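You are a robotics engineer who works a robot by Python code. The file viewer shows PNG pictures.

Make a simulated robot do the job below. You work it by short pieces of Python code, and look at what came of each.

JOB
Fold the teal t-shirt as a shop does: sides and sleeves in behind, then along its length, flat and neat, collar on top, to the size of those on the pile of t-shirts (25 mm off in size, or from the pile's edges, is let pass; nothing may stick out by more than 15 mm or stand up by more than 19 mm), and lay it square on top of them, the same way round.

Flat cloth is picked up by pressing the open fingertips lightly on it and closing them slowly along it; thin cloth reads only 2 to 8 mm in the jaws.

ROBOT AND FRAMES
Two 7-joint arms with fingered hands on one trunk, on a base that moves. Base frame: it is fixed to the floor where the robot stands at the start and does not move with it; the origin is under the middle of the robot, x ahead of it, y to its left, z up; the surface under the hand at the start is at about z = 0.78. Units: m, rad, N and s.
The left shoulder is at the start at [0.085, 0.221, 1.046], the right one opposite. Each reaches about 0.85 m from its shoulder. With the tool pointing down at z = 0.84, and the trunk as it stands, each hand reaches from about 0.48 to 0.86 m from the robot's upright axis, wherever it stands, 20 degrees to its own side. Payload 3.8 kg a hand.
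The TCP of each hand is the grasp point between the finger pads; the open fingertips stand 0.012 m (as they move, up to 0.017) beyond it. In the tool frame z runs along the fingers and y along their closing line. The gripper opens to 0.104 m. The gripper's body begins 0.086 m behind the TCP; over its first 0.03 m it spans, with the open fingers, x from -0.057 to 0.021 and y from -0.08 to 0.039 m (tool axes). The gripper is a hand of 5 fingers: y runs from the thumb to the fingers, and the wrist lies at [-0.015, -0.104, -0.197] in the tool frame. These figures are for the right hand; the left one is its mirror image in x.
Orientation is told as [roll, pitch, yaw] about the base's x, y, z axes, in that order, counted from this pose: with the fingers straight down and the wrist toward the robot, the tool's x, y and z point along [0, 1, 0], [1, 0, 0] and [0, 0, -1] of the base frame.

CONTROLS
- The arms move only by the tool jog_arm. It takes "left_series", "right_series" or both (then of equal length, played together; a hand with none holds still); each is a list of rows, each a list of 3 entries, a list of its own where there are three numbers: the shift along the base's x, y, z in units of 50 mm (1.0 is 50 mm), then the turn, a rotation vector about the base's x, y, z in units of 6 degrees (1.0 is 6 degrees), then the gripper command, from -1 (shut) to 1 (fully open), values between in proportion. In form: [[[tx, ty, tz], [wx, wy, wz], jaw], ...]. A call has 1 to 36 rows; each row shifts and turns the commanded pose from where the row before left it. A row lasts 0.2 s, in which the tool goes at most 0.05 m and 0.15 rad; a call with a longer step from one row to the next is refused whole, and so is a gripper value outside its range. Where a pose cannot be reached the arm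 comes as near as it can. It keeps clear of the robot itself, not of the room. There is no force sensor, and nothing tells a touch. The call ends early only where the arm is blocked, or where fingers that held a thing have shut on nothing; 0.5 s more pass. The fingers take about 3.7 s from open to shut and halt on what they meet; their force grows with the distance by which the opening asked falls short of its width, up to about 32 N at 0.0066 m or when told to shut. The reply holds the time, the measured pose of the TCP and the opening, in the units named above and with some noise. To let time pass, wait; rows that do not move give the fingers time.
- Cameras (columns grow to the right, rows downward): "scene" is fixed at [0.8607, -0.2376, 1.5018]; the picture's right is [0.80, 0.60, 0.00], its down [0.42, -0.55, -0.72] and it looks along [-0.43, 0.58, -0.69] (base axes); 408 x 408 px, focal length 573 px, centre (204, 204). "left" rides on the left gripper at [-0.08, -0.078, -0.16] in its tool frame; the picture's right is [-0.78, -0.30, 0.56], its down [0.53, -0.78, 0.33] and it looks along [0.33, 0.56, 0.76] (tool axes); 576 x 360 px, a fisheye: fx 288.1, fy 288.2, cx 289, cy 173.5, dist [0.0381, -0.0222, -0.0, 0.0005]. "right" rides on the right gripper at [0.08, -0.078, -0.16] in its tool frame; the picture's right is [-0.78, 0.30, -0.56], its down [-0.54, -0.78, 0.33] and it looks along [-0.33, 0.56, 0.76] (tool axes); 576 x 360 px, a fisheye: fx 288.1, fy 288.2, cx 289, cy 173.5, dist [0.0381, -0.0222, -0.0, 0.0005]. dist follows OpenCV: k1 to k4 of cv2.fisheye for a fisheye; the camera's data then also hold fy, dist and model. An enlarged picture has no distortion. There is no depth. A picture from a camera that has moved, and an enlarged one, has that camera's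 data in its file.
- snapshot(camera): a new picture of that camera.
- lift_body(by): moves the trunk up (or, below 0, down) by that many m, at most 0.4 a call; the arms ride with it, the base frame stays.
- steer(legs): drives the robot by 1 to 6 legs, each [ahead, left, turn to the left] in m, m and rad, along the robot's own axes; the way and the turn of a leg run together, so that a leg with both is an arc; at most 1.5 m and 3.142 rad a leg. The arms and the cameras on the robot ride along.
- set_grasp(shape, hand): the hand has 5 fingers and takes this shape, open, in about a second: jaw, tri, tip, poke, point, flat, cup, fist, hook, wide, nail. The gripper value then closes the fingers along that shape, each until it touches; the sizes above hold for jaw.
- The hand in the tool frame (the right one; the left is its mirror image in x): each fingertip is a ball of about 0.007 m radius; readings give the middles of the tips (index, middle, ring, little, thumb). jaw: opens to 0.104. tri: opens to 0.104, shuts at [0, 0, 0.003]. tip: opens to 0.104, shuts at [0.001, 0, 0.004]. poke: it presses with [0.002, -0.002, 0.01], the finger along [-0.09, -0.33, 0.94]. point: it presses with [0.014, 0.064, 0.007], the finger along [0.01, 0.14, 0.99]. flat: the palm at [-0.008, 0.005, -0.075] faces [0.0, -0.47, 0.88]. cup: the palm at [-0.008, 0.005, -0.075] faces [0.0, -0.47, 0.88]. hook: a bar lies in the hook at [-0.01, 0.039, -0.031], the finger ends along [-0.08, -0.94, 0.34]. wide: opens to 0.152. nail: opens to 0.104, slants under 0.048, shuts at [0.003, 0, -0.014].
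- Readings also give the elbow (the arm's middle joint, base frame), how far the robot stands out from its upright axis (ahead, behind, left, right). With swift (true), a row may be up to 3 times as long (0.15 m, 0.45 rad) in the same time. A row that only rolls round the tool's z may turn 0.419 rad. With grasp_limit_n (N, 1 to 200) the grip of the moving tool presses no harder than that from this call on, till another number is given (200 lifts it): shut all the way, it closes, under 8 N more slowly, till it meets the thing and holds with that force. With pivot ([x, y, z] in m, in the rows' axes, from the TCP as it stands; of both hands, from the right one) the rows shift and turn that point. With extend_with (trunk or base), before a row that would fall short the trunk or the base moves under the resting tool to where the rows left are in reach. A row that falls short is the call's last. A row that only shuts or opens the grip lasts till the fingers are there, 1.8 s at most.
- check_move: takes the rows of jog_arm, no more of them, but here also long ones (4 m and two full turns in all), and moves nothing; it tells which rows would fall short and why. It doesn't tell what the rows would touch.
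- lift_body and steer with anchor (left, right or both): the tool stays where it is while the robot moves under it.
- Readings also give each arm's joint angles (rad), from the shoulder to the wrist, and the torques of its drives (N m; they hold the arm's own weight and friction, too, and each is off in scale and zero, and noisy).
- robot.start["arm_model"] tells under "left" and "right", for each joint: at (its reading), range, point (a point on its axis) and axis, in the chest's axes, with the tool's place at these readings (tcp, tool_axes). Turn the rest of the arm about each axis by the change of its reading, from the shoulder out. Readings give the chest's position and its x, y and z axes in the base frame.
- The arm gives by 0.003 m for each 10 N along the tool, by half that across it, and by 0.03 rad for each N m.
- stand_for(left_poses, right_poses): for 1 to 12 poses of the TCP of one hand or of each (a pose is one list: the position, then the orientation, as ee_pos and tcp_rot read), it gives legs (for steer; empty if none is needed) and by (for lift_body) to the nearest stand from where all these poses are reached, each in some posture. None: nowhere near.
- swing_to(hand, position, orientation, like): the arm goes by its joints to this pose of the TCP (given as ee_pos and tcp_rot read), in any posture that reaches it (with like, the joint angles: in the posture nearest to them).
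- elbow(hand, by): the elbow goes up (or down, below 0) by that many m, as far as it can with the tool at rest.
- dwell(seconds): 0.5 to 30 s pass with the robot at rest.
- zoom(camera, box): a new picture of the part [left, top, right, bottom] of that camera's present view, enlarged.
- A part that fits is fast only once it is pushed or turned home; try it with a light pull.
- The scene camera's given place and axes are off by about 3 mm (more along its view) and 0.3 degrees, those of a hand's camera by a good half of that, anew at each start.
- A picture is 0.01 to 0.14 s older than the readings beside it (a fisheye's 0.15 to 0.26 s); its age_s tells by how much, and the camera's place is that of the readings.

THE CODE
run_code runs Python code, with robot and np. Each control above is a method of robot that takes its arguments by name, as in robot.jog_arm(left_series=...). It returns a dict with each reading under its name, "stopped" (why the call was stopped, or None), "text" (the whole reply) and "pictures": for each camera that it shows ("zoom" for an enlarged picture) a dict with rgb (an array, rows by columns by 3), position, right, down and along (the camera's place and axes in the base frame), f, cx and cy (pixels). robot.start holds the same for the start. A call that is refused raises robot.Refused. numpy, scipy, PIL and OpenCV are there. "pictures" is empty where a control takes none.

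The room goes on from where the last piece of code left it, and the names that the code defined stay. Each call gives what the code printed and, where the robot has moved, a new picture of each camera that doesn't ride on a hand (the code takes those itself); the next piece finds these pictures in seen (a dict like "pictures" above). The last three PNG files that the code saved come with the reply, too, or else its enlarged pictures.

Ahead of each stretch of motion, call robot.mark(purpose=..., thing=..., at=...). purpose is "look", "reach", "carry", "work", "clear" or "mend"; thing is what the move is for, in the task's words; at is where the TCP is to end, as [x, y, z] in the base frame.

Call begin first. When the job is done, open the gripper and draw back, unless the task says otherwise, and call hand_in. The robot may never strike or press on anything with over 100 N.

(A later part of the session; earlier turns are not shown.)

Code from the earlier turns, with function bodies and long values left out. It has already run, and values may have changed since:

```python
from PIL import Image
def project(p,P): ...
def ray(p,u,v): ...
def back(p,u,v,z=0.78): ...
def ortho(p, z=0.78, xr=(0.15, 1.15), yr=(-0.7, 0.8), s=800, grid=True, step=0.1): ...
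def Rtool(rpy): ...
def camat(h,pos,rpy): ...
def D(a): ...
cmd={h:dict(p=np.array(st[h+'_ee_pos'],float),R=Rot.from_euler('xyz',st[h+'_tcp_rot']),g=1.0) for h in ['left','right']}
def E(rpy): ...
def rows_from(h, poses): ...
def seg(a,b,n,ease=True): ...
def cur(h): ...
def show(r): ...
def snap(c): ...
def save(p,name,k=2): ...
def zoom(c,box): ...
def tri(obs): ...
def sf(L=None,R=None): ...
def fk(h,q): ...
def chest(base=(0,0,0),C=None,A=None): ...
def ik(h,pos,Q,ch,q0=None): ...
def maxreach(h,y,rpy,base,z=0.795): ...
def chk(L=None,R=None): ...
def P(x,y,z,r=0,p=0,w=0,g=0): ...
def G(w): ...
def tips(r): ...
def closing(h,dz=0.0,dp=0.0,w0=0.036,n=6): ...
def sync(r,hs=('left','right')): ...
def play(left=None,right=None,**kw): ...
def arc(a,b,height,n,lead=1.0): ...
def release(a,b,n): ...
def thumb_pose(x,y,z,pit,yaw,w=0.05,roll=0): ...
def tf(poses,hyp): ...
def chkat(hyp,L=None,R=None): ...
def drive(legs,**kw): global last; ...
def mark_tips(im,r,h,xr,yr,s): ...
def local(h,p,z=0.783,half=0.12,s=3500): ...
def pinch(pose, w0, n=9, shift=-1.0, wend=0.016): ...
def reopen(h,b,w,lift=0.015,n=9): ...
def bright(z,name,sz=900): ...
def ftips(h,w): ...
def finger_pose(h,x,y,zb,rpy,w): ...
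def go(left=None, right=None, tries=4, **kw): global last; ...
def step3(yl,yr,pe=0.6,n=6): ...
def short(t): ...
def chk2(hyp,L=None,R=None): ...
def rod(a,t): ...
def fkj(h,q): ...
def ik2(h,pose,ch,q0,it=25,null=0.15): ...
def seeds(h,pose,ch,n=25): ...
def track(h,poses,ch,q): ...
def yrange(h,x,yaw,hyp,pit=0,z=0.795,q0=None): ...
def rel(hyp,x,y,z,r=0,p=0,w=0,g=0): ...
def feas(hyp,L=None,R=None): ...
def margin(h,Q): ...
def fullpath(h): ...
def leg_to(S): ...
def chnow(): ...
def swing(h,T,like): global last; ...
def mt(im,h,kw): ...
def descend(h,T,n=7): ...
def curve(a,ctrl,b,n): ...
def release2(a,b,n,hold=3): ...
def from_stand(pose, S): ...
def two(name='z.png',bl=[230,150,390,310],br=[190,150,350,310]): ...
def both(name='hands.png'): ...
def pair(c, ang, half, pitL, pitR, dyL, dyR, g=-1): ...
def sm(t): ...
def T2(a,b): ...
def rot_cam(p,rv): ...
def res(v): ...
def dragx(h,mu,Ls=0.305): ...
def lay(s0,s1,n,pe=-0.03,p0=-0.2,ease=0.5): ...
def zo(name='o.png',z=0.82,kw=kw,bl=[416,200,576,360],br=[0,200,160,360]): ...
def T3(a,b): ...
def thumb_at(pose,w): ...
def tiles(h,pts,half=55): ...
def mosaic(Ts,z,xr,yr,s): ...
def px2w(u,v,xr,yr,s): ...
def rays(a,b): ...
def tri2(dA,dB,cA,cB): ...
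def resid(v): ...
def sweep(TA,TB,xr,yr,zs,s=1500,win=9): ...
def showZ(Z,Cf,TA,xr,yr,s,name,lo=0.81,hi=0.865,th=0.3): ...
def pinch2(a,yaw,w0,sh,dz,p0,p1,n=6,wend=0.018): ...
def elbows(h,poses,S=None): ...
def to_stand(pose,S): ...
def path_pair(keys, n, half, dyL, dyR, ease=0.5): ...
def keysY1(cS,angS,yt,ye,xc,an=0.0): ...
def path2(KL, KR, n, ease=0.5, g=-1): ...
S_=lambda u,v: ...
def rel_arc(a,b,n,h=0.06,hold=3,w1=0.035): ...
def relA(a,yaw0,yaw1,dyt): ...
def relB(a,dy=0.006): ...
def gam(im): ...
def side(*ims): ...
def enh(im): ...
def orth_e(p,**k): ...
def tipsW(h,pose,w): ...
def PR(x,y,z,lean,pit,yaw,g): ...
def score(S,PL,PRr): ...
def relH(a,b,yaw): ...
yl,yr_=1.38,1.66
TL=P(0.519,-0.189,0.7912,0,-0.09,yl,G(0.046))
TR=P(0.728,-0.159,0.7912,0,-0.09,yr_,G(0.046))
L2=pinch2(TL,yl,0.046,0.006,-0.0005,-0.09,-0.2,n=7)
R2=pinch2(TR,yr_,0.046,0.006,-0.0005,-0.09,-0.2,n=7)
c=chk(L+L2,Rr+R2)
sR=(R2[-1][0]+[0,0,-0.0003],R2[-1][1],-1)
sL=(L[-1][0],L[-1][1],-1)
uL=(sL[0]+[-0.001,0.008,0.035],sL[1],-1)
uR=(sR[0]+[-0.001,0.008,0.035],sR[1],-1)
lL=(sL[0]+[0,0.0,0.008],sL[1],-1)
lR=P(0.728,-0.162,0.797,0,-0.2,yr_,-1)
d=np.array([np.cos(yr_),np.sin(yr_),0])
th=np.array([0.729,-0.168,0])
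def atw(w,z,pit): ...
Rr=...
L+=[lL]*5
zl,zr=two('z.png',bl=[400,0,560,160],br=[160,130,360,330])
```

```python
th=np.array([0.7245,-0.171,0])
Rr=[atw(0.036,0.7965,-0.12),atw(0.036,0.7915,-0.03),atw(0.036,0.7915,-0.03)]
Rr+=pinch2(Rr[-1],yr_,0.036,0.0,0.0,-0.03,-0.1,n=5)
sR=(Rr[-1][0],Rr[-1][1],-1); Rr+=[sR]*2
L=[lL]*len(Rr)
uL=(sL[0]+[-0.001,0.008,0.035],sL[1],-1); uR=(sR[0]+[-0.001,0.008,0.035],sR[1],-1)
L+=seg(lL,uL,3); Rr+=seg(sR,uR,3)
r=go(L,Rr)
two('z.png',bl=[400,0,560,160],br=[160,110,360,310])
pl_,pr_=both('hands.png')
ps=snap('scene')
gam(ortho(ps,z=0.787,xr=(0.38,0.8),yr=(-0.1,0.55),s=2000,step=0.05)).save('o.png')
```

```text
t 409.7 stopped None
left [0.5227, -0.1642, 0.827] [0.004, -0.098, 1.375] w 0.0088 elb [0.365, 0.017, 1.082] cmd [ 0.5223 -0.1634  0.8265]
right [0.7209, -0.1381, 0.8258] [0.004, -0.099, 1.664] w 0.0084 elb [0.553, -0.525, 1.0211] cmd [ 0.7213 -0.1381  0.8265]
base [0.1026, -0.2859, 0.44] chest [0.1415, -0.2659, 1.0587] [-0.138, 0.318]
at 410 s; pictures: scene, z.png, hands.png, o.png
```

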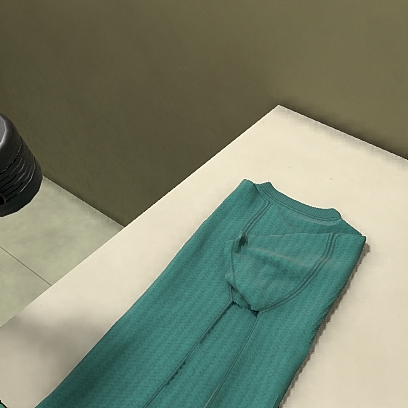

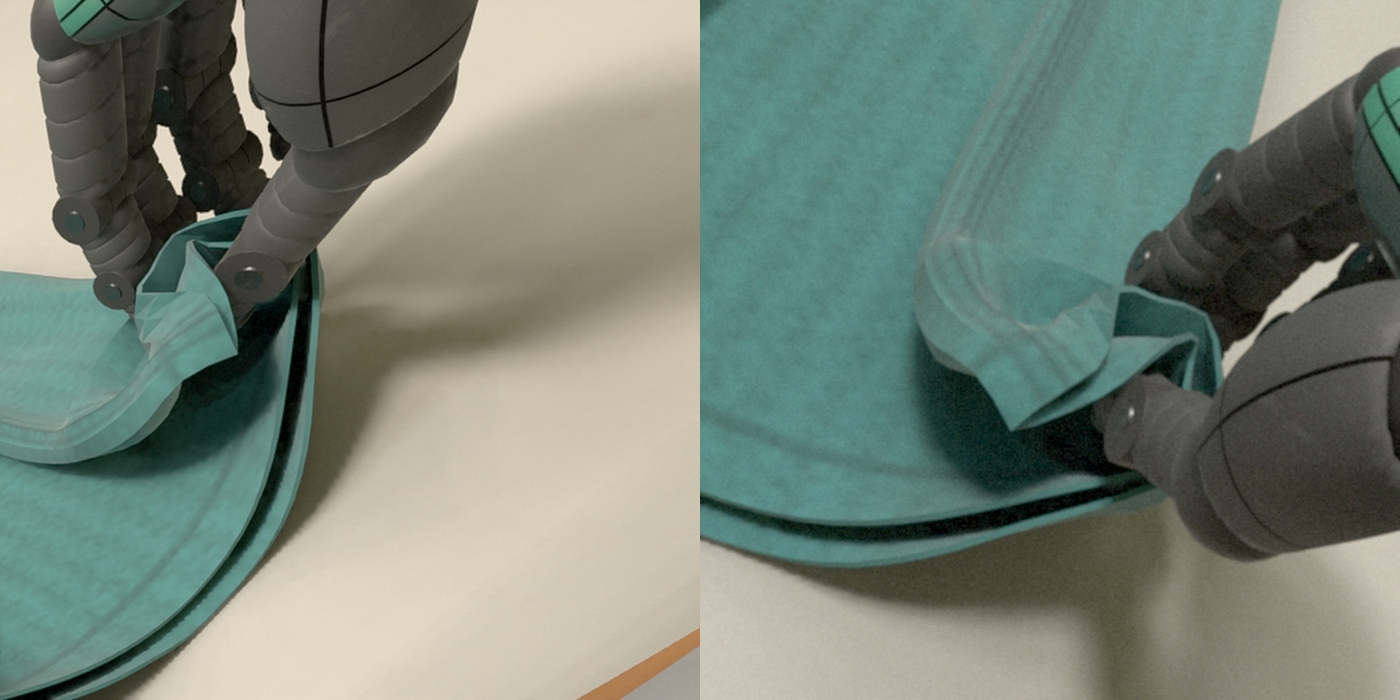

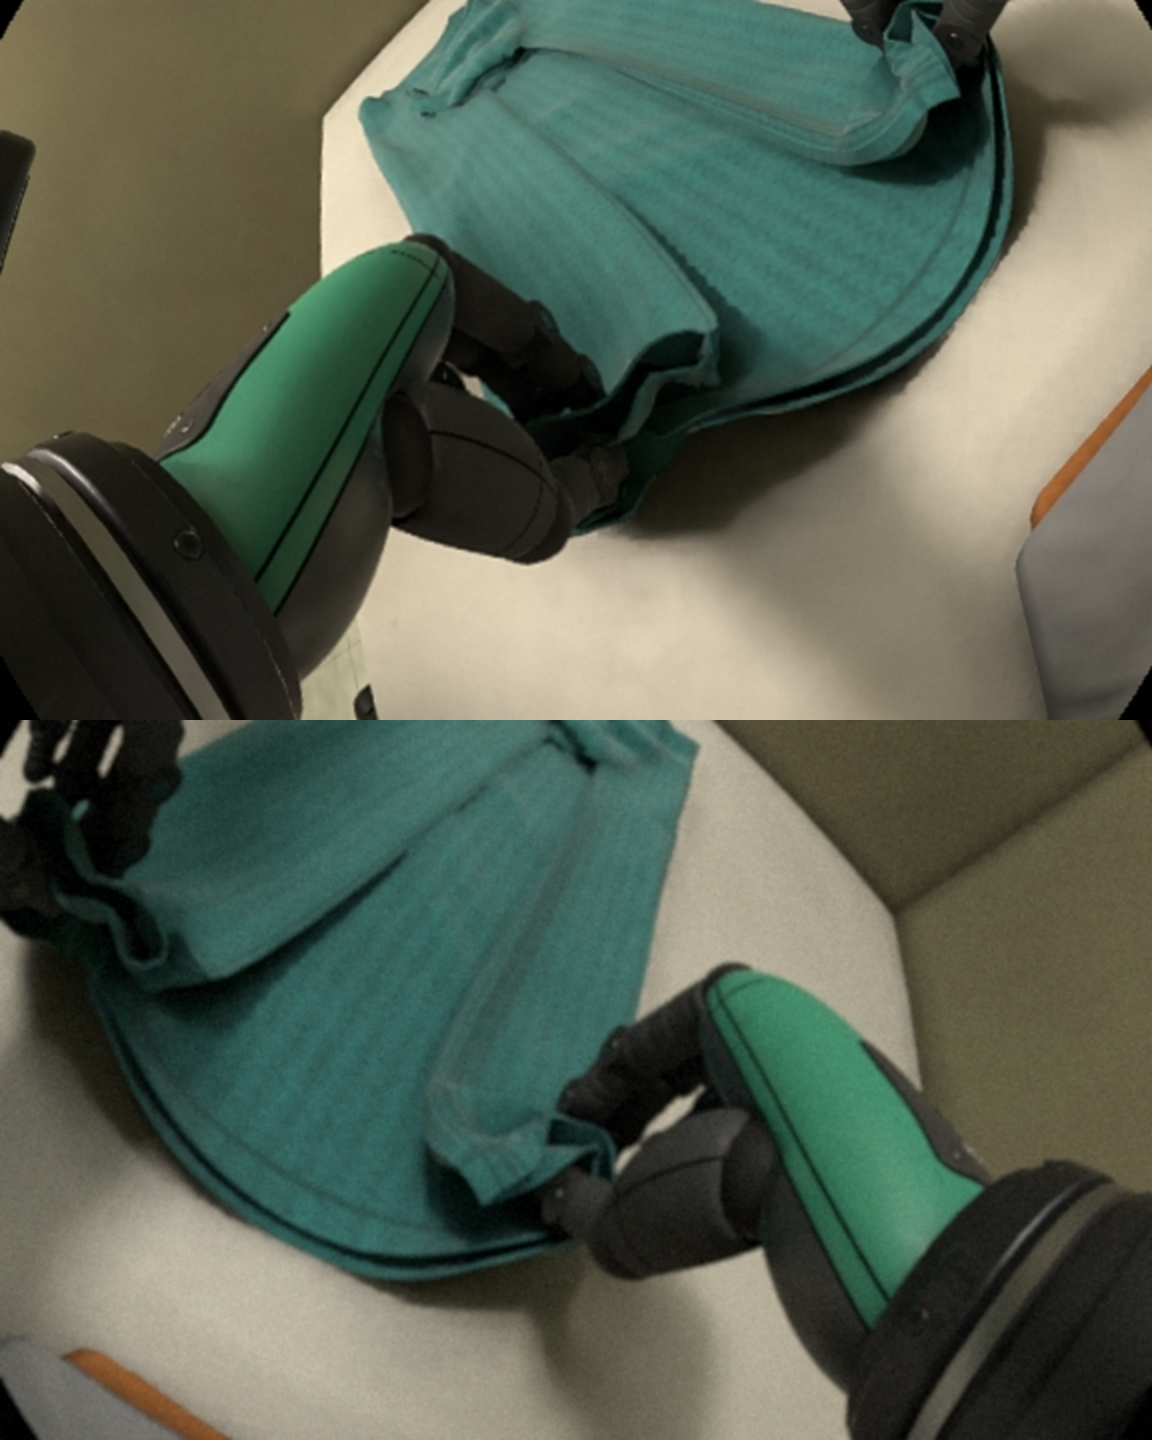

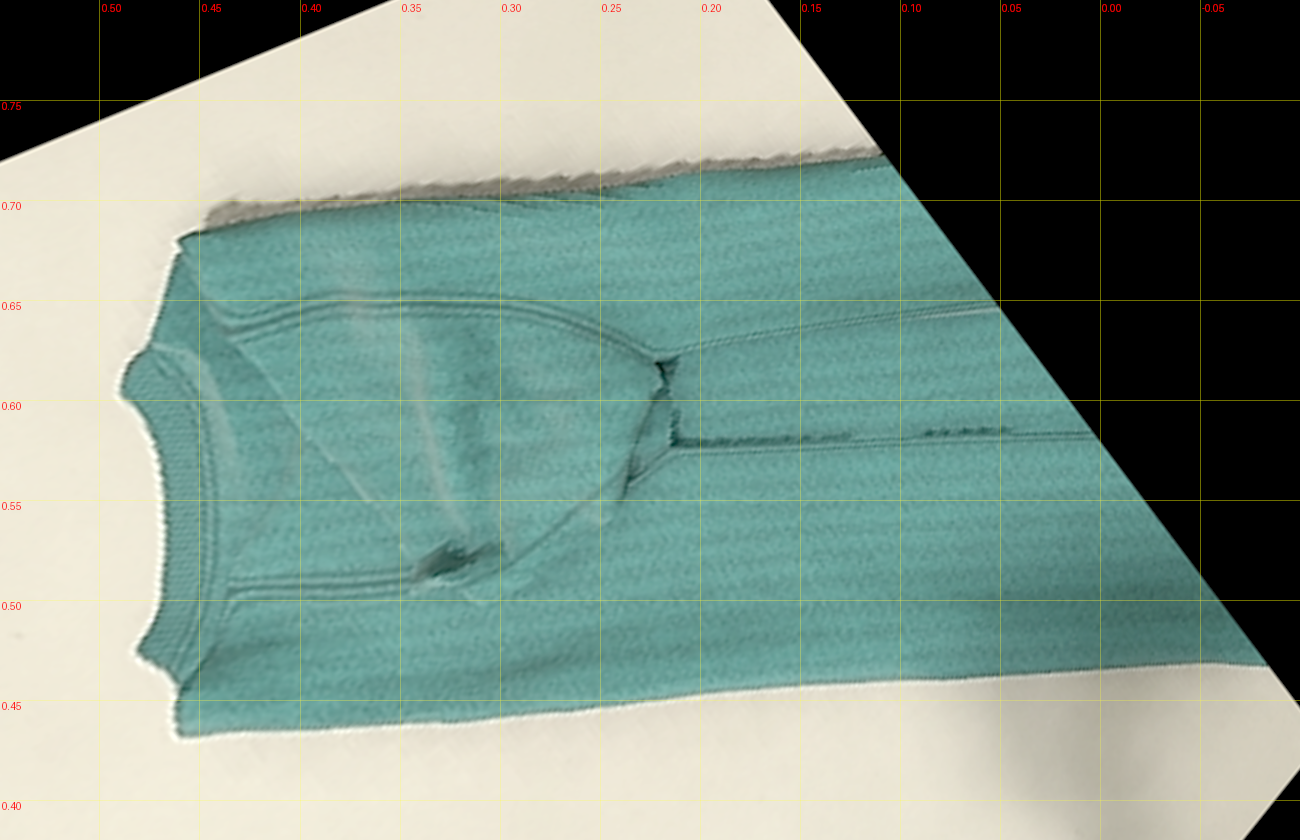

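```python
pL=cur('left')[0]; pR=cur('right')[0]
KL=[[*pL,-0.1,1.38],[0.516,-0.125,0.895,-0.12,1.38],[0.508,-0.065,0.955,-0.15,1.38],[0.50,-0.02,0.98,-0.15,1.38]]
KR=[[*pR,-0.1,1.66],[0.72,-0.10,0.895,-0.12,1.66],[0.713,-0.042,0.955,-0.15,1.66],[0.705,0.002,0.98,-0.15,1.66]]
L,Rr=path2(KL,KR,8)
print(chk(L,Rr))
for S in [(0.082,0.02,0.44),(0.082,0.035,0.44),(0.095,0.02,0.44)]:
    PL=[P(0.48,0.29,0.98,0,-0.15,1.38,0),P(0.468,0.39,0.86,0,-0.1,1.38,0),P(0.468,0.39,0.81,0,-0.1,1.38,0),P(0.462,0.47,0.82,0,-0.3,1.38,0),P(0.46,0.46,0.79,0,0,1.38,0)]
    PRr=[P(0.685,0.31,0.98,0,-0.15,1.66,0),P(0.67,0.40,0.86,0,-0.1,1.66,0),P(0.67,0.40,0.81,0,-0.1,1.66,0),P(0.662,0.48,0.82,0,-0.3,1.66,0),P(0.655,0.46,0.79,0,0.0,1.6,0)]
    print(S,elbows('left',PL,S),elbows('right',PRr,S))
```

```text
every row is in reach
(0.082, 0.02, 0.44) [([0.24, 0.42, 1.21], np.float64(0.0)), ([0.21, 0.48, 1.16], np.float64(0.0)), ([0.22, 0.48, 1.14], np.float64(0.0)), ([0.2, 0.5, 1.14], np.float64(0.0)), ([0.17, 0.52, 1.12], np.float64(0.0))] [([0.54, -0.09, 1.09], np.float64(0.0)), ([0.5, 0.02, 1.04], np.float64(0.0)), ([0.49, 0.02, 1.02], np.float64(0.0)), ([0.49, 0.02, 0.98], np.float64(0.082)), ([0.43, 0.09, 1.02], np.float64(0.089))]
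(0.082, 0.035, 0.44) [([0.25, 0.42, 1.21], np.float64(0.0)), ([0.22, 0.49, 1.17], np.float64(0.0)), ([0.23, 0.49, 1.15], np.float64(0.0)), ([0.21, 0.5, 1.15], np.float64(0.0)), ([0.18, 0.53, 1.13], np.float64(0.0))] [([0.54, -0.09, 1.09], np.float64(0.0)), ([0.51, 0.01, 1.04], np.float64(0.0)), ([0.51, 0.01, 1.02], np.float64(0.0)), ([0.48, 0.05, 1.0], np.float64(0.019)), ([0.49, 0.03, 1.0], np.float64(0.106))]
(0.095, 0.02, 0.44) [([0.25, 0.43, 1.21], np.float64(0.0)), ([0.21, 0.49, 1.16], np.float64(0.0)), ([0.23, 0.49, 1.14], np.float64(0.0)), ([0.2, 0.5, 1.14], np.float64(0.0)), ([0.17, 0.52, 1.12], np.float64(0.0))] [([0.55, -0.1, 1.09], np.float64(0.0)), ([0.52, 0.0, 1.04], np.float64(0.0)), ([0.52, 0.0, 1.02], np.float64(0.0)), ([0.49, 0.03, 0.99], np.float64(0.026)), ([0.44, 0.09, 1.02], np.float64(0.053))]
at 410 s; pictures: scene
```

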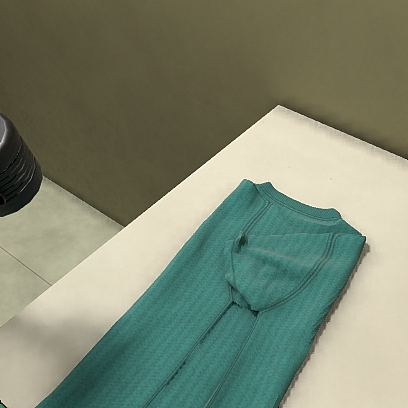

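```python
robot.mark(purpose='work',thing='lengthwise fold of the teal t-shirt',at=[0.468,0.39,0.815])
KL=[[*pL,-0.1,1.38],[0.516,-0.13,0.885,-0.12,1.38],[0.507,-0.088,0.935,-0.15,1.38],[0.499,-0.052,0.96,-0.15,1.38]]
KR=[[*pR,-0.1,1.66],[0.72,-0.105,0.885,-0.12,1.66],[0.713,-0.065,0.935,-0.15,1.66],[0.706,-0.032,0.96,-0.15,1.66]]
L,Rr=path2(KL,KR,7)
c=chk(L,Rr); print(c)
S=(0.083,0.078,0.44)
PL=[P(0.48,0.31,0.96,0,-0.15,1.38,0),P(0.468,0.39,0.86,0,-0.1,1.38,0),P(0.468,0.39,0.81,0,-0.1,1.38,0),P(0.462,0.47,0.82,0,-0.3,1.38,0),P(0.46,0.46,0.79,0,0,1.38,0)]
PRr=[P(0.685,0.33,0.96,0,-0.15,1.66,0),P(0.67,0.40,0.86,0,-0.1,1.66,0),P(0.67,0.40,0.81,0,-0.1,1.66,0),P(0.662,0.48,0.82,0,-0.3,1.66,0),P(0.655,0.46,0.79,0,0.0,1.6,0)]
print(S,elbows('left',PL,S),elbows('right',PRr,S))
if 'every row' in c: r=go(L,Rr)
pl_,pr_=both('hands.png')
```

```text
every row is in reach
(0.083, 0.078, 0.44) [([0.26, 0.45, 1.21], np.float64(0.0)), ([0.24, 0.51, 1.18], np.float64(0.0)), ([0.26, 0.5, 1.16], np.float64(0.0)), ([0.24, 0.52, 1.17], np.float64(0.0)), ([0.21, 0.55, 1.14], np.float64(0.0))] [([0.54, -0.08, 1.07], np.float64(0.0)), ([0.53, -0.01, 1.04], np.float64(0.0)), ([0.53, -0.01, 1.02], np.float64(0.0)), ([0.51, 0.05, 1.0], np.float64(0.0)), ([0.49, 0.08, 1.02], np.float64(0.0))]
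t 411.8 stopped None
left [0.4999, -0.0522, 0.9602] [0.002, -0.148, 1.381] w 0.0088 elb [0.2719, 0.0739, 1.2329] cmd [ 0.499 -0.052  0.96 ]
right [0.7053, -0.032, 0.9599] [0.002, -0.145, 1.662] w 0.0064 elb [0.5631, -0.4369, 1.074] cmd [ 0.706 -0.032  0.96 ]
base [0.1026, -0.2859, 0.44] chest [0.1418, -0.2654, 1.0575] [-0.138, 0.318]
at 412 s; pictures: scene, hands.png
```

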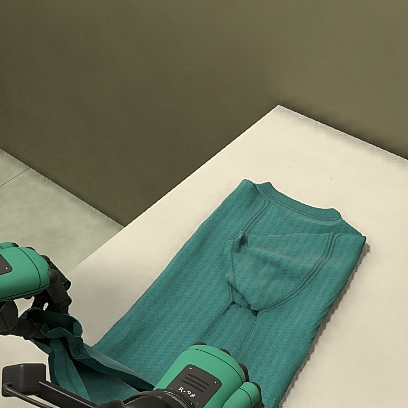

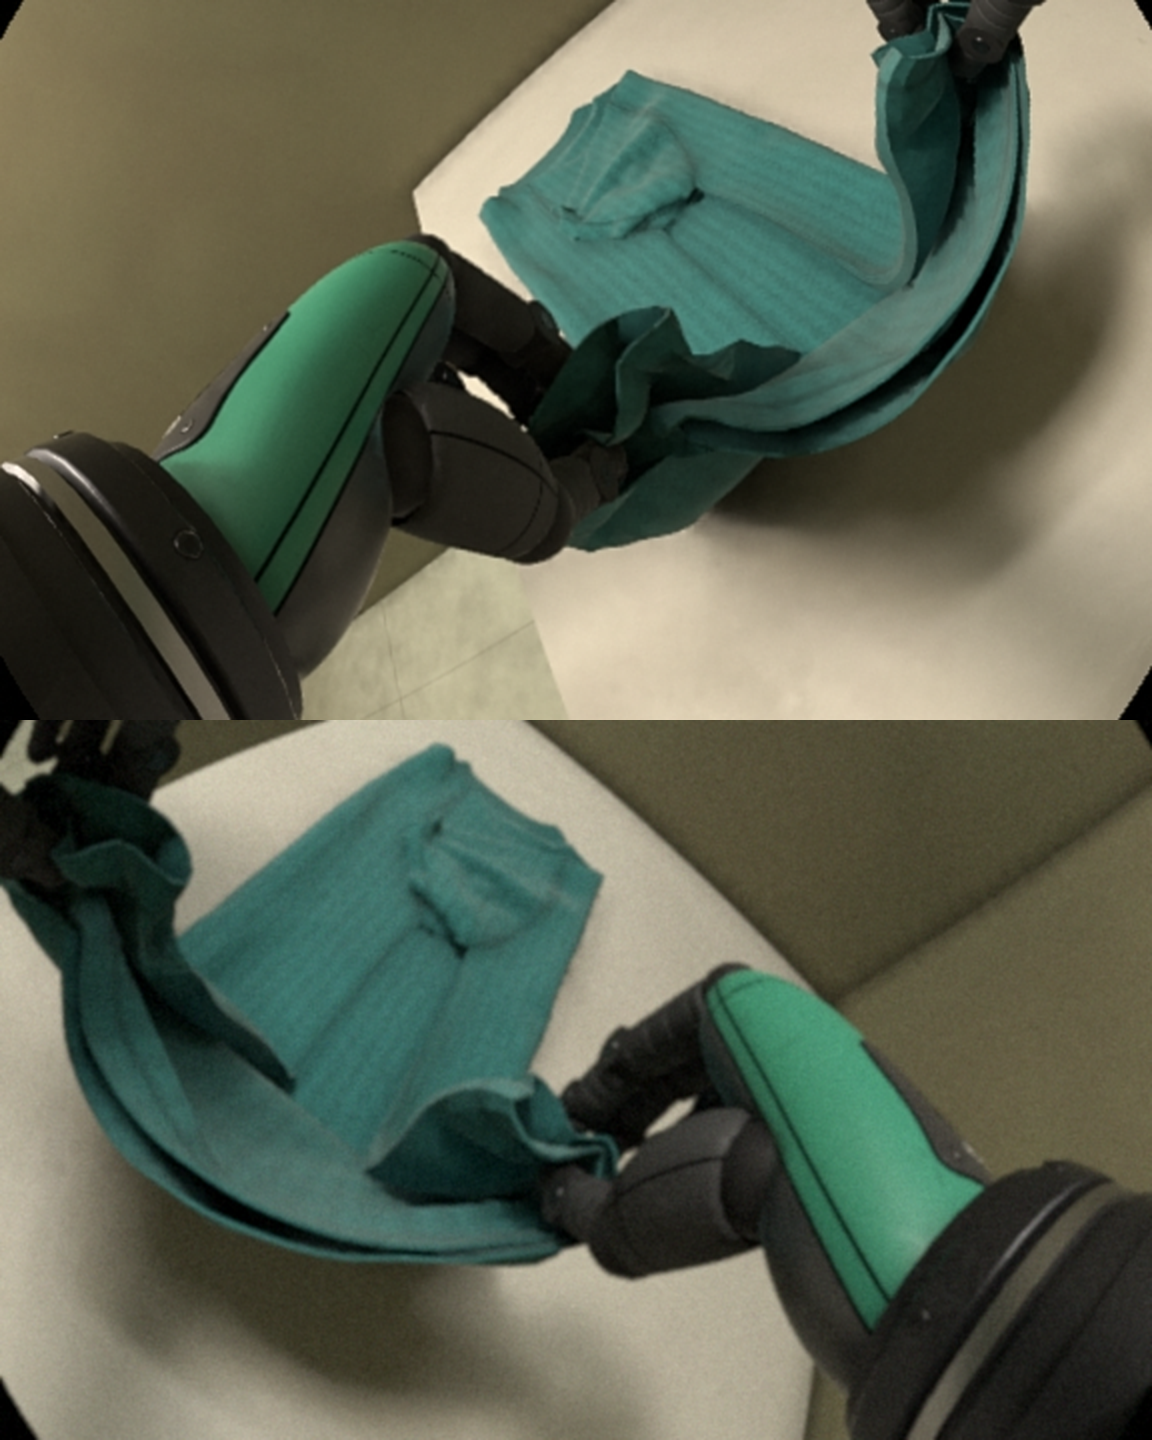

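```python
zl=zoom('left',[420,0,540,120]); zr=zoom('right',[200,160,330,290])
side(gam(Image.fromarray(zl['rgb']).resize((850,850),Image.LANCZOS)),gam(Image.fromarray(zr['rgb']).resize((850,850),Image.LANCZOS))).save('z.png')
zl=zoom('left',[250,140,400,290]); zs=zoom('scene',[0,270,138,408])
side(gam(Image.fromarray(zl['rgb']).resize((850,850),Image.LANCZOS)),gam(Image.fromarray(zs['rgb']).resize((850,850),Image.LANCZOS))).save('z1.png')
```

```text
at 412 s; pictures: z.png, z1.png
```

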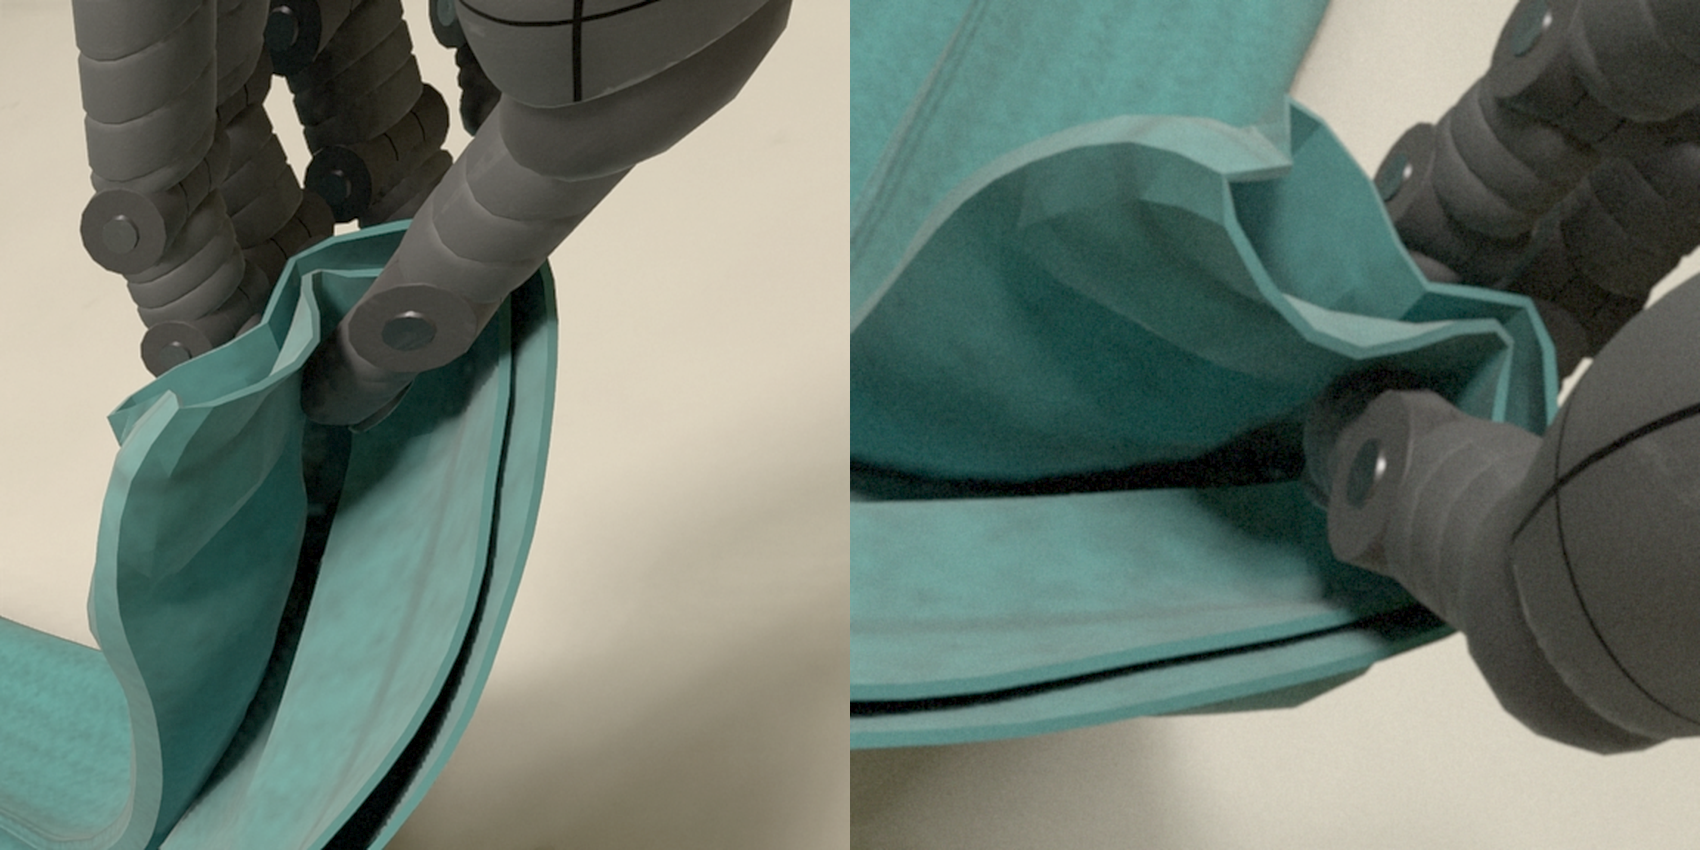

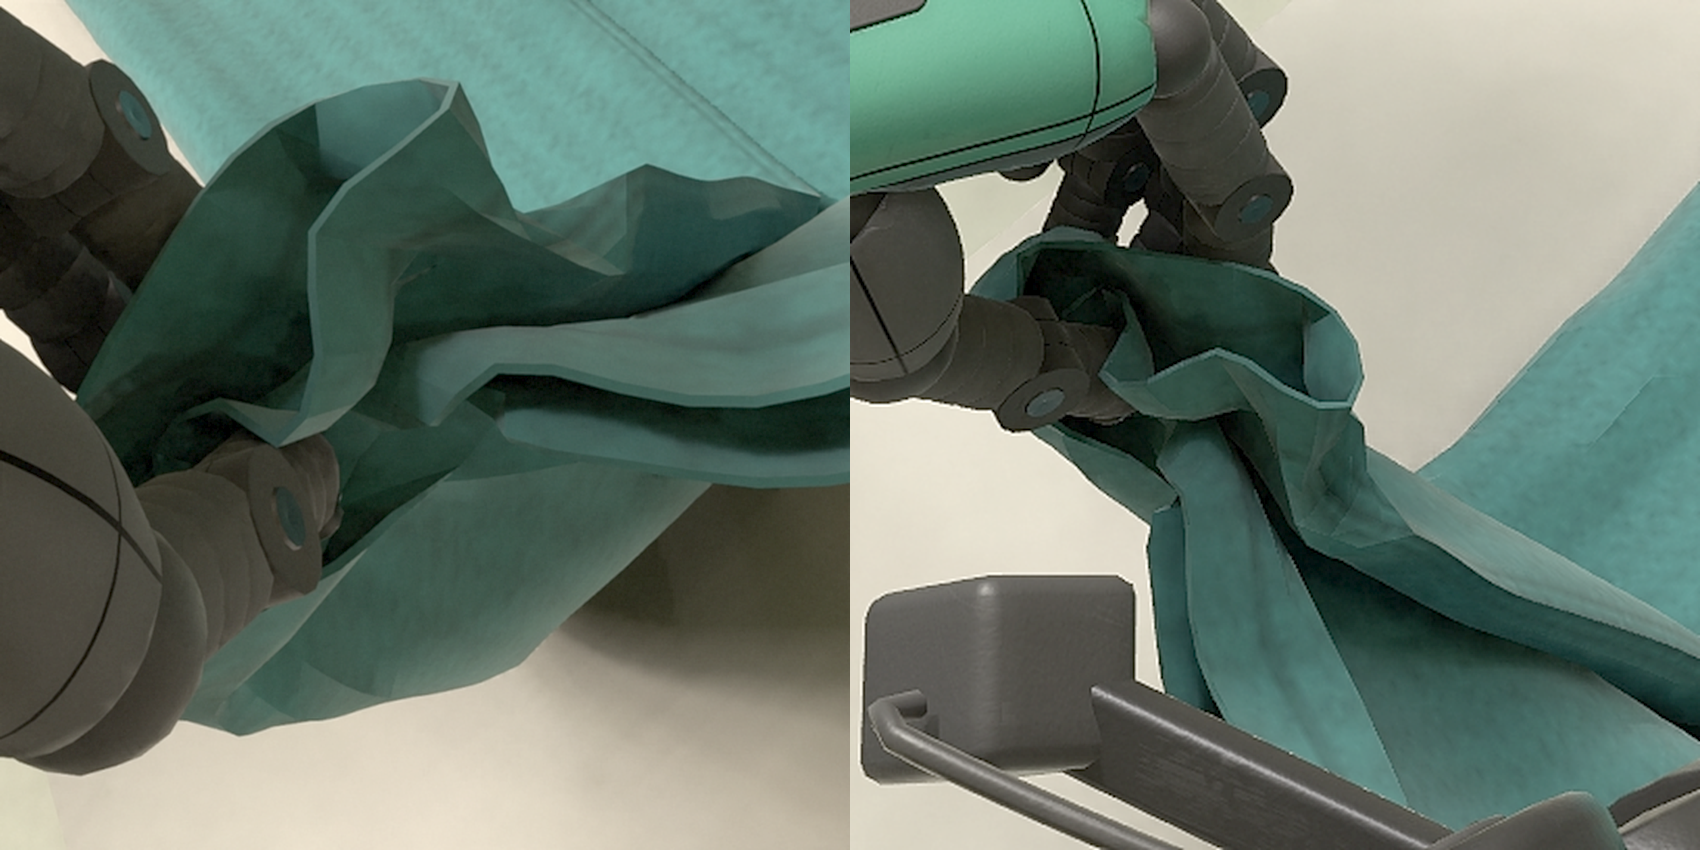

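```python
H2=(0.085,0.078,0.44)
r=drive([leg_to(H2)]); cmd['left']['g']=-1; cmd['right']['g']=-1
ps=snap('scene'); save(ps,'s.png',3)
pl_,pr_=both('hands.png')
```

```text
t 415.2 stopped None
left [0.4793, 0.3122, 0.9599] [0.002, -0.15, 1.384] w 0.0088 elb [0.2519, 0.4382, 1.233] cmd [0.4793 0.3122 0.9599]
right [0.6852, 0.3332, 0.9587] [0.0, -0.147, 1.664] w 0.005 elb [0.5429, -0.0728, 1.074] cmd [0.6852 0.3332 0.9587]
base [0.079, 0.0766, 0.446] chest [0.1216, 0.0988, 1.0576] [-0.137, 0.319]
at 415 s; pictures: scene, s.png, hands.png
```

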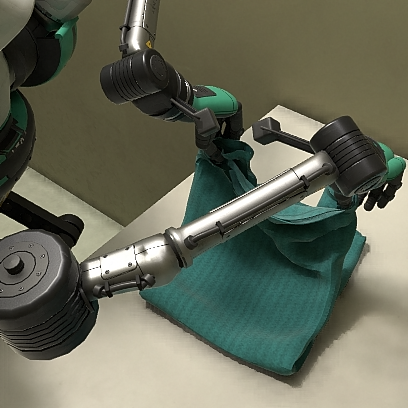

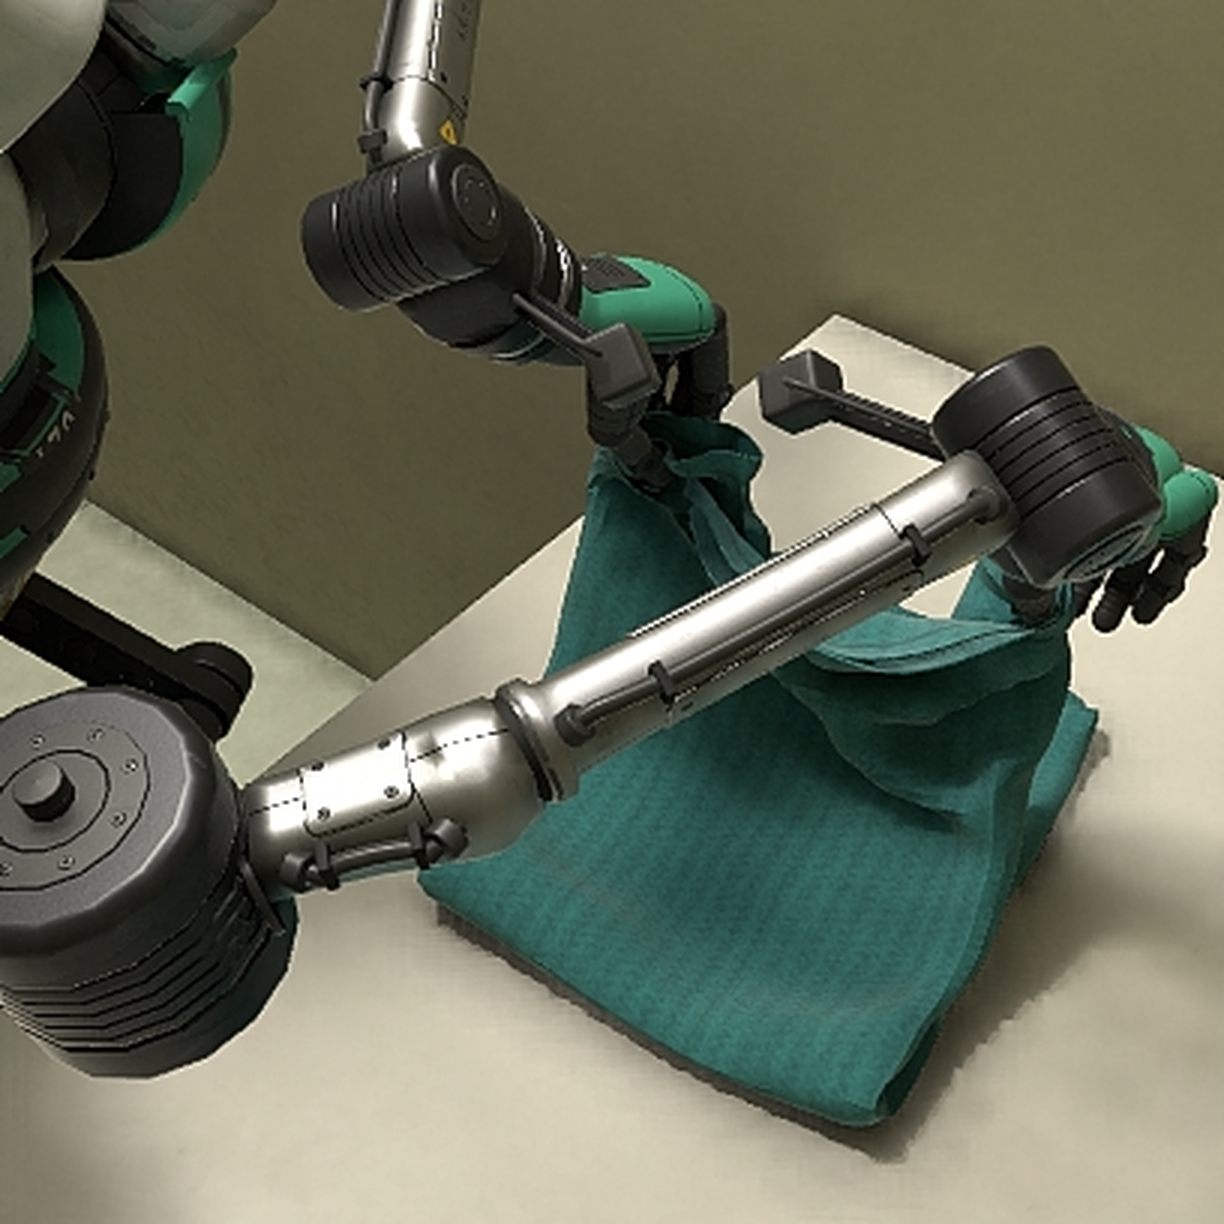

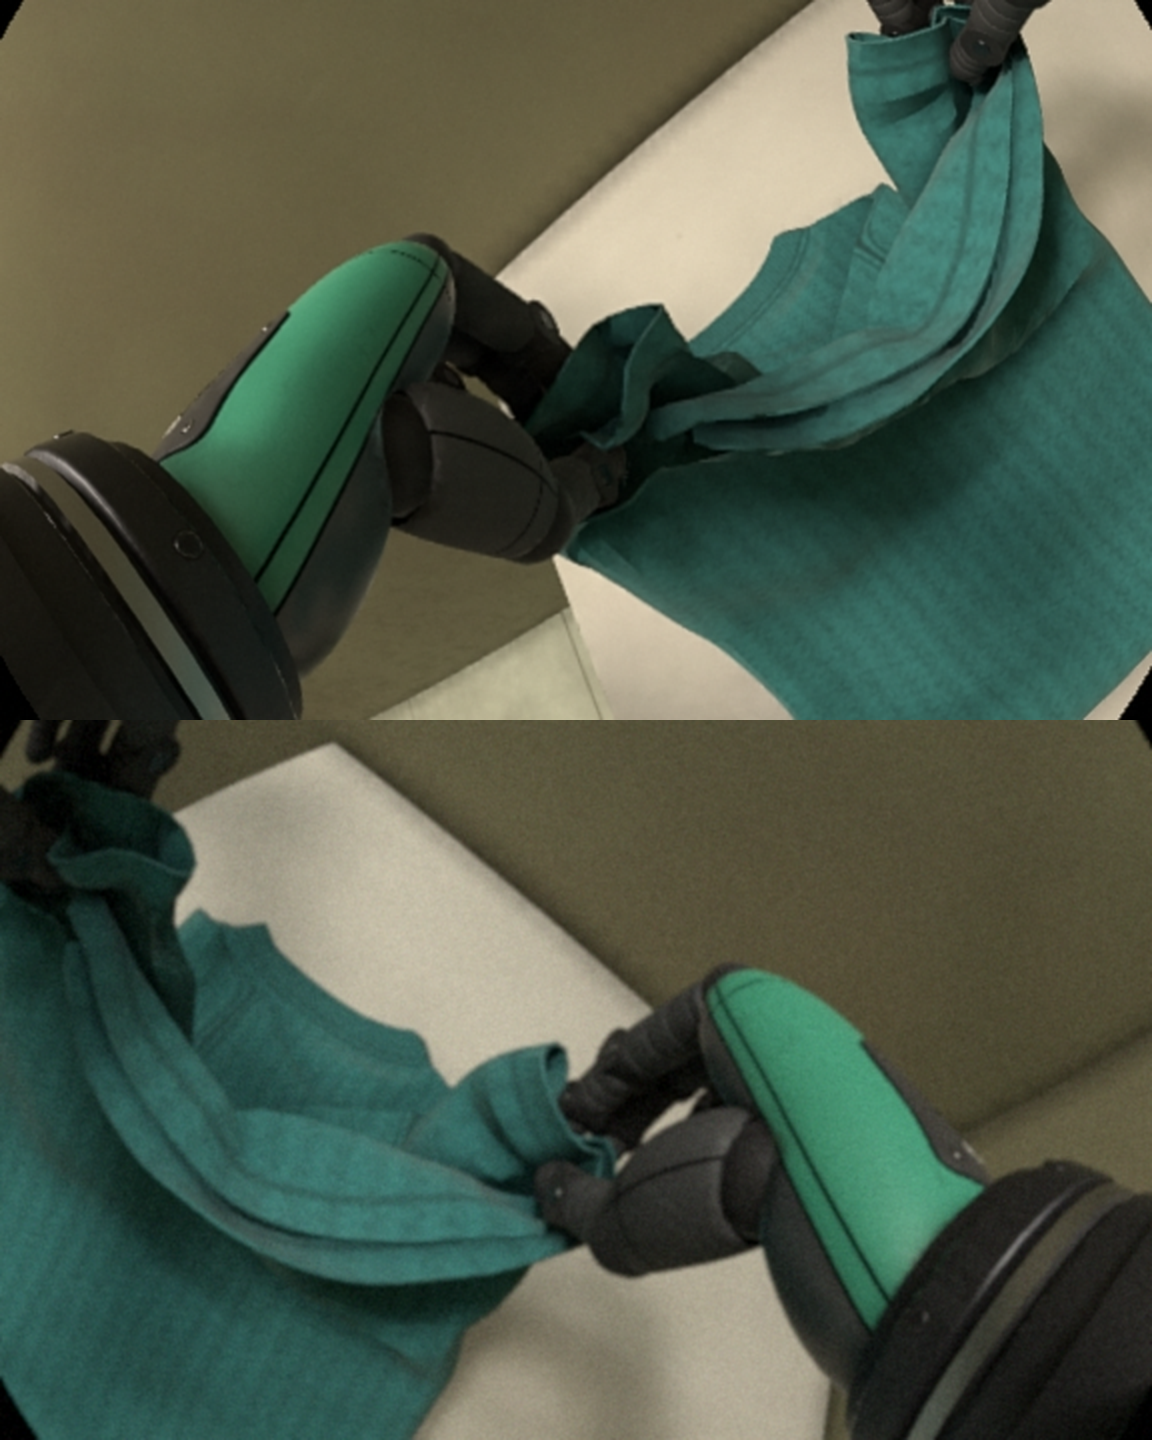

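```python
print([np.round(back(ps,u/3,v/3,0.797),3) for u,v in [(420,880),(885,1120),(650,1010)]])
pL=cur('left')[0]; pR=cur('right')[0]
KL=[[*pL,-0.15,1.384],[0.47,0.35,0.915,-0.12,1.4],[0.465,0.38,0.862,-0.1,1.42]]
KR=[[*pR,-0.15,1.664],[0.703,0.383,0.915,-0.15,1.66],[0.705,0.418,0.862,-0.15,1.66]]
L,Rr=path2(KL,KR,7)
c=chk(L,Rr); print(c)
if 'every row' in c: r=go(L,Rr)
ps=snap('scene'); save(ps,'s.png',3)
pl_,pr_=both('hands.png')
print([np.round(back(ps,u/3,v/3,0.797),3) for u,v in [(420,880),(885,1120),(650,1010)]])
```

```text
[array([0.458, 0.135, 0.797]), array([0.717, 0.16 , 0.797]), array([0.598, 0.143, 0.797])]
every row is in reach
t 417.9 stopped None
left [0.4656, 0.3788, 0.8622] [0.002, -0.101, 1.419] w 0.0088 elb [0.2459, 0.488, 1.193] cmd [0.465 0.38  0.862]
right [0.7051, 0.4167, 0.8624] [-0.003, -0.149, 1.656] w 0.005 elb [0.52, 0.0329, 1.0321] cmd [0.705 0.418 0.862]
base [0.079, 0.0763, 0.446] chest [0.1218, 0.0979, 1.057] [-0.137, 0.319]
[array([0.458, 0.135, 0.797]), array([0.717, 0.16 , 0.797]), array([0.598, 0.143, 0.797])]
at 418 s; pictures: scene, s.png, hands.png
```

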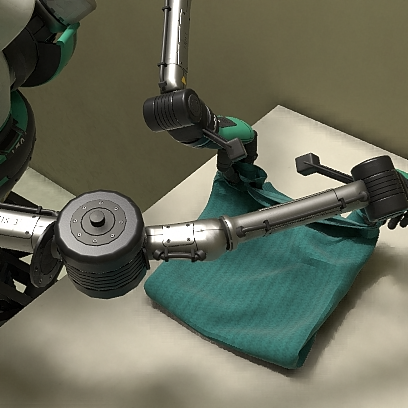

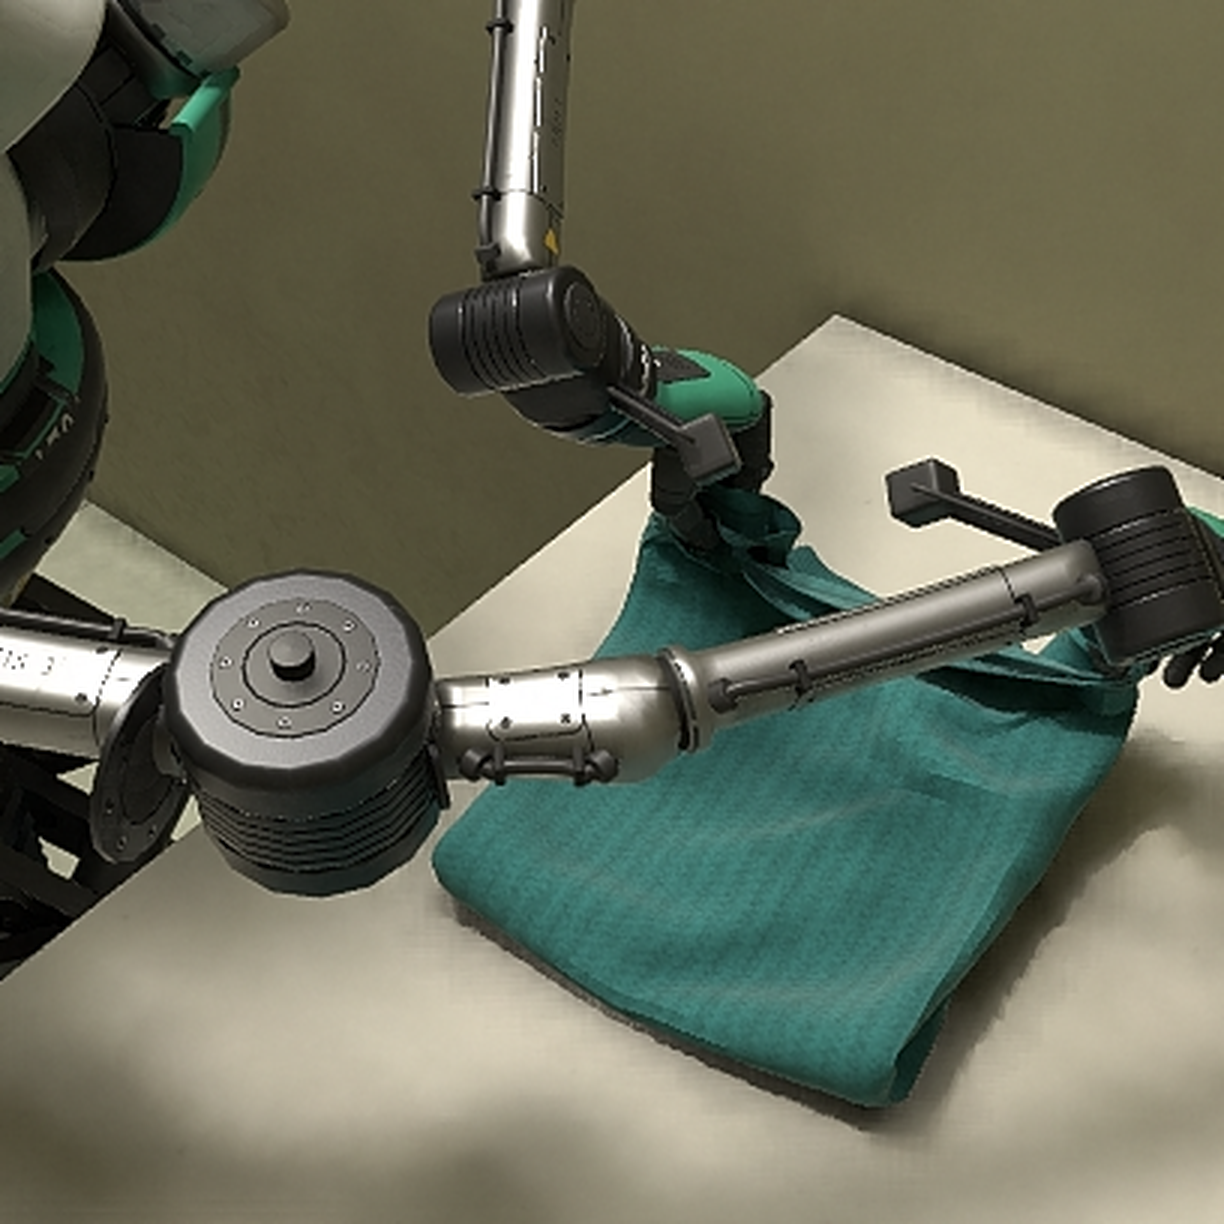

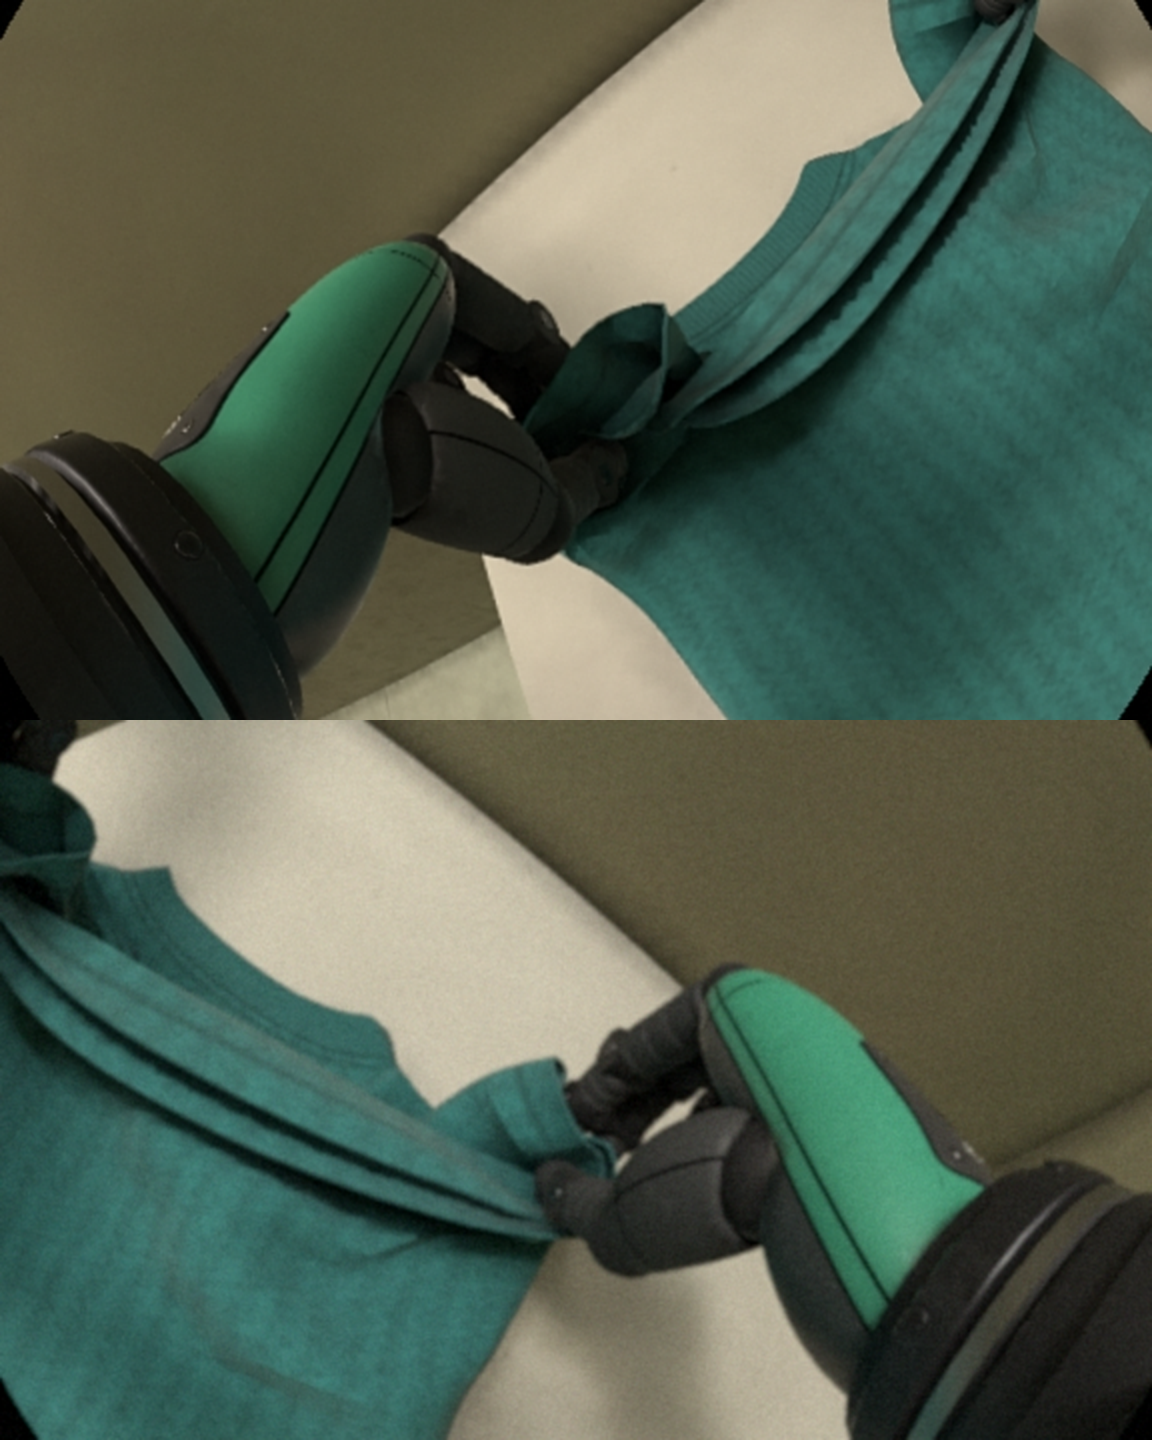

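```python
Lb=P(0.466,0.386,0.813,0,-0.1,1.42,-1); Rb=P(0.699,0.423,0.812,0,-0.15,1.66,-1)
L=curve(cur('left'),[0.465,0.387,0.84],Lb,4); Rr=curve(cur('right'),[0.703,0.425,0.84],Rb,4)
r=go(L,Rr)
ps=snap('scene'); 
pl_,pr_=both('hands.png')
kw3=dict(z=0.80,xr=(0.38,0.78),yr=(0.08,0.53),s=1500,step=0.05)
side(gam(ortho(ps,**kw3)),gam(ortho(pl_,**kw3)),gam(ortho(pr_,**kw3))).save('o.png')
two('z.png',bl=[220,110,420,310],br=[160,110,360,310])
```

```text
t 419.2 stopped None
left [0.4664, 0.3853, 0.8131] [0.002, -0.101, 1.419] w 0.0088 elb [0.2622, 0.487, 1.1721] cmd [0.466 0.386 0.813]
right [0.6987, 0.4221, 0.814] [-0.003, -0.149, 1.658] w 0.005 elb [0.5149, 0.0382, 1.0119] cmd [0.699 0.423 0.812]
base [0.079, 0.0763, 0.446] chest [0.1215, 0.0976, 1.0579] [-0.137, 0.319]
at 419 s; pictures: scene, hands.png, z.png
```

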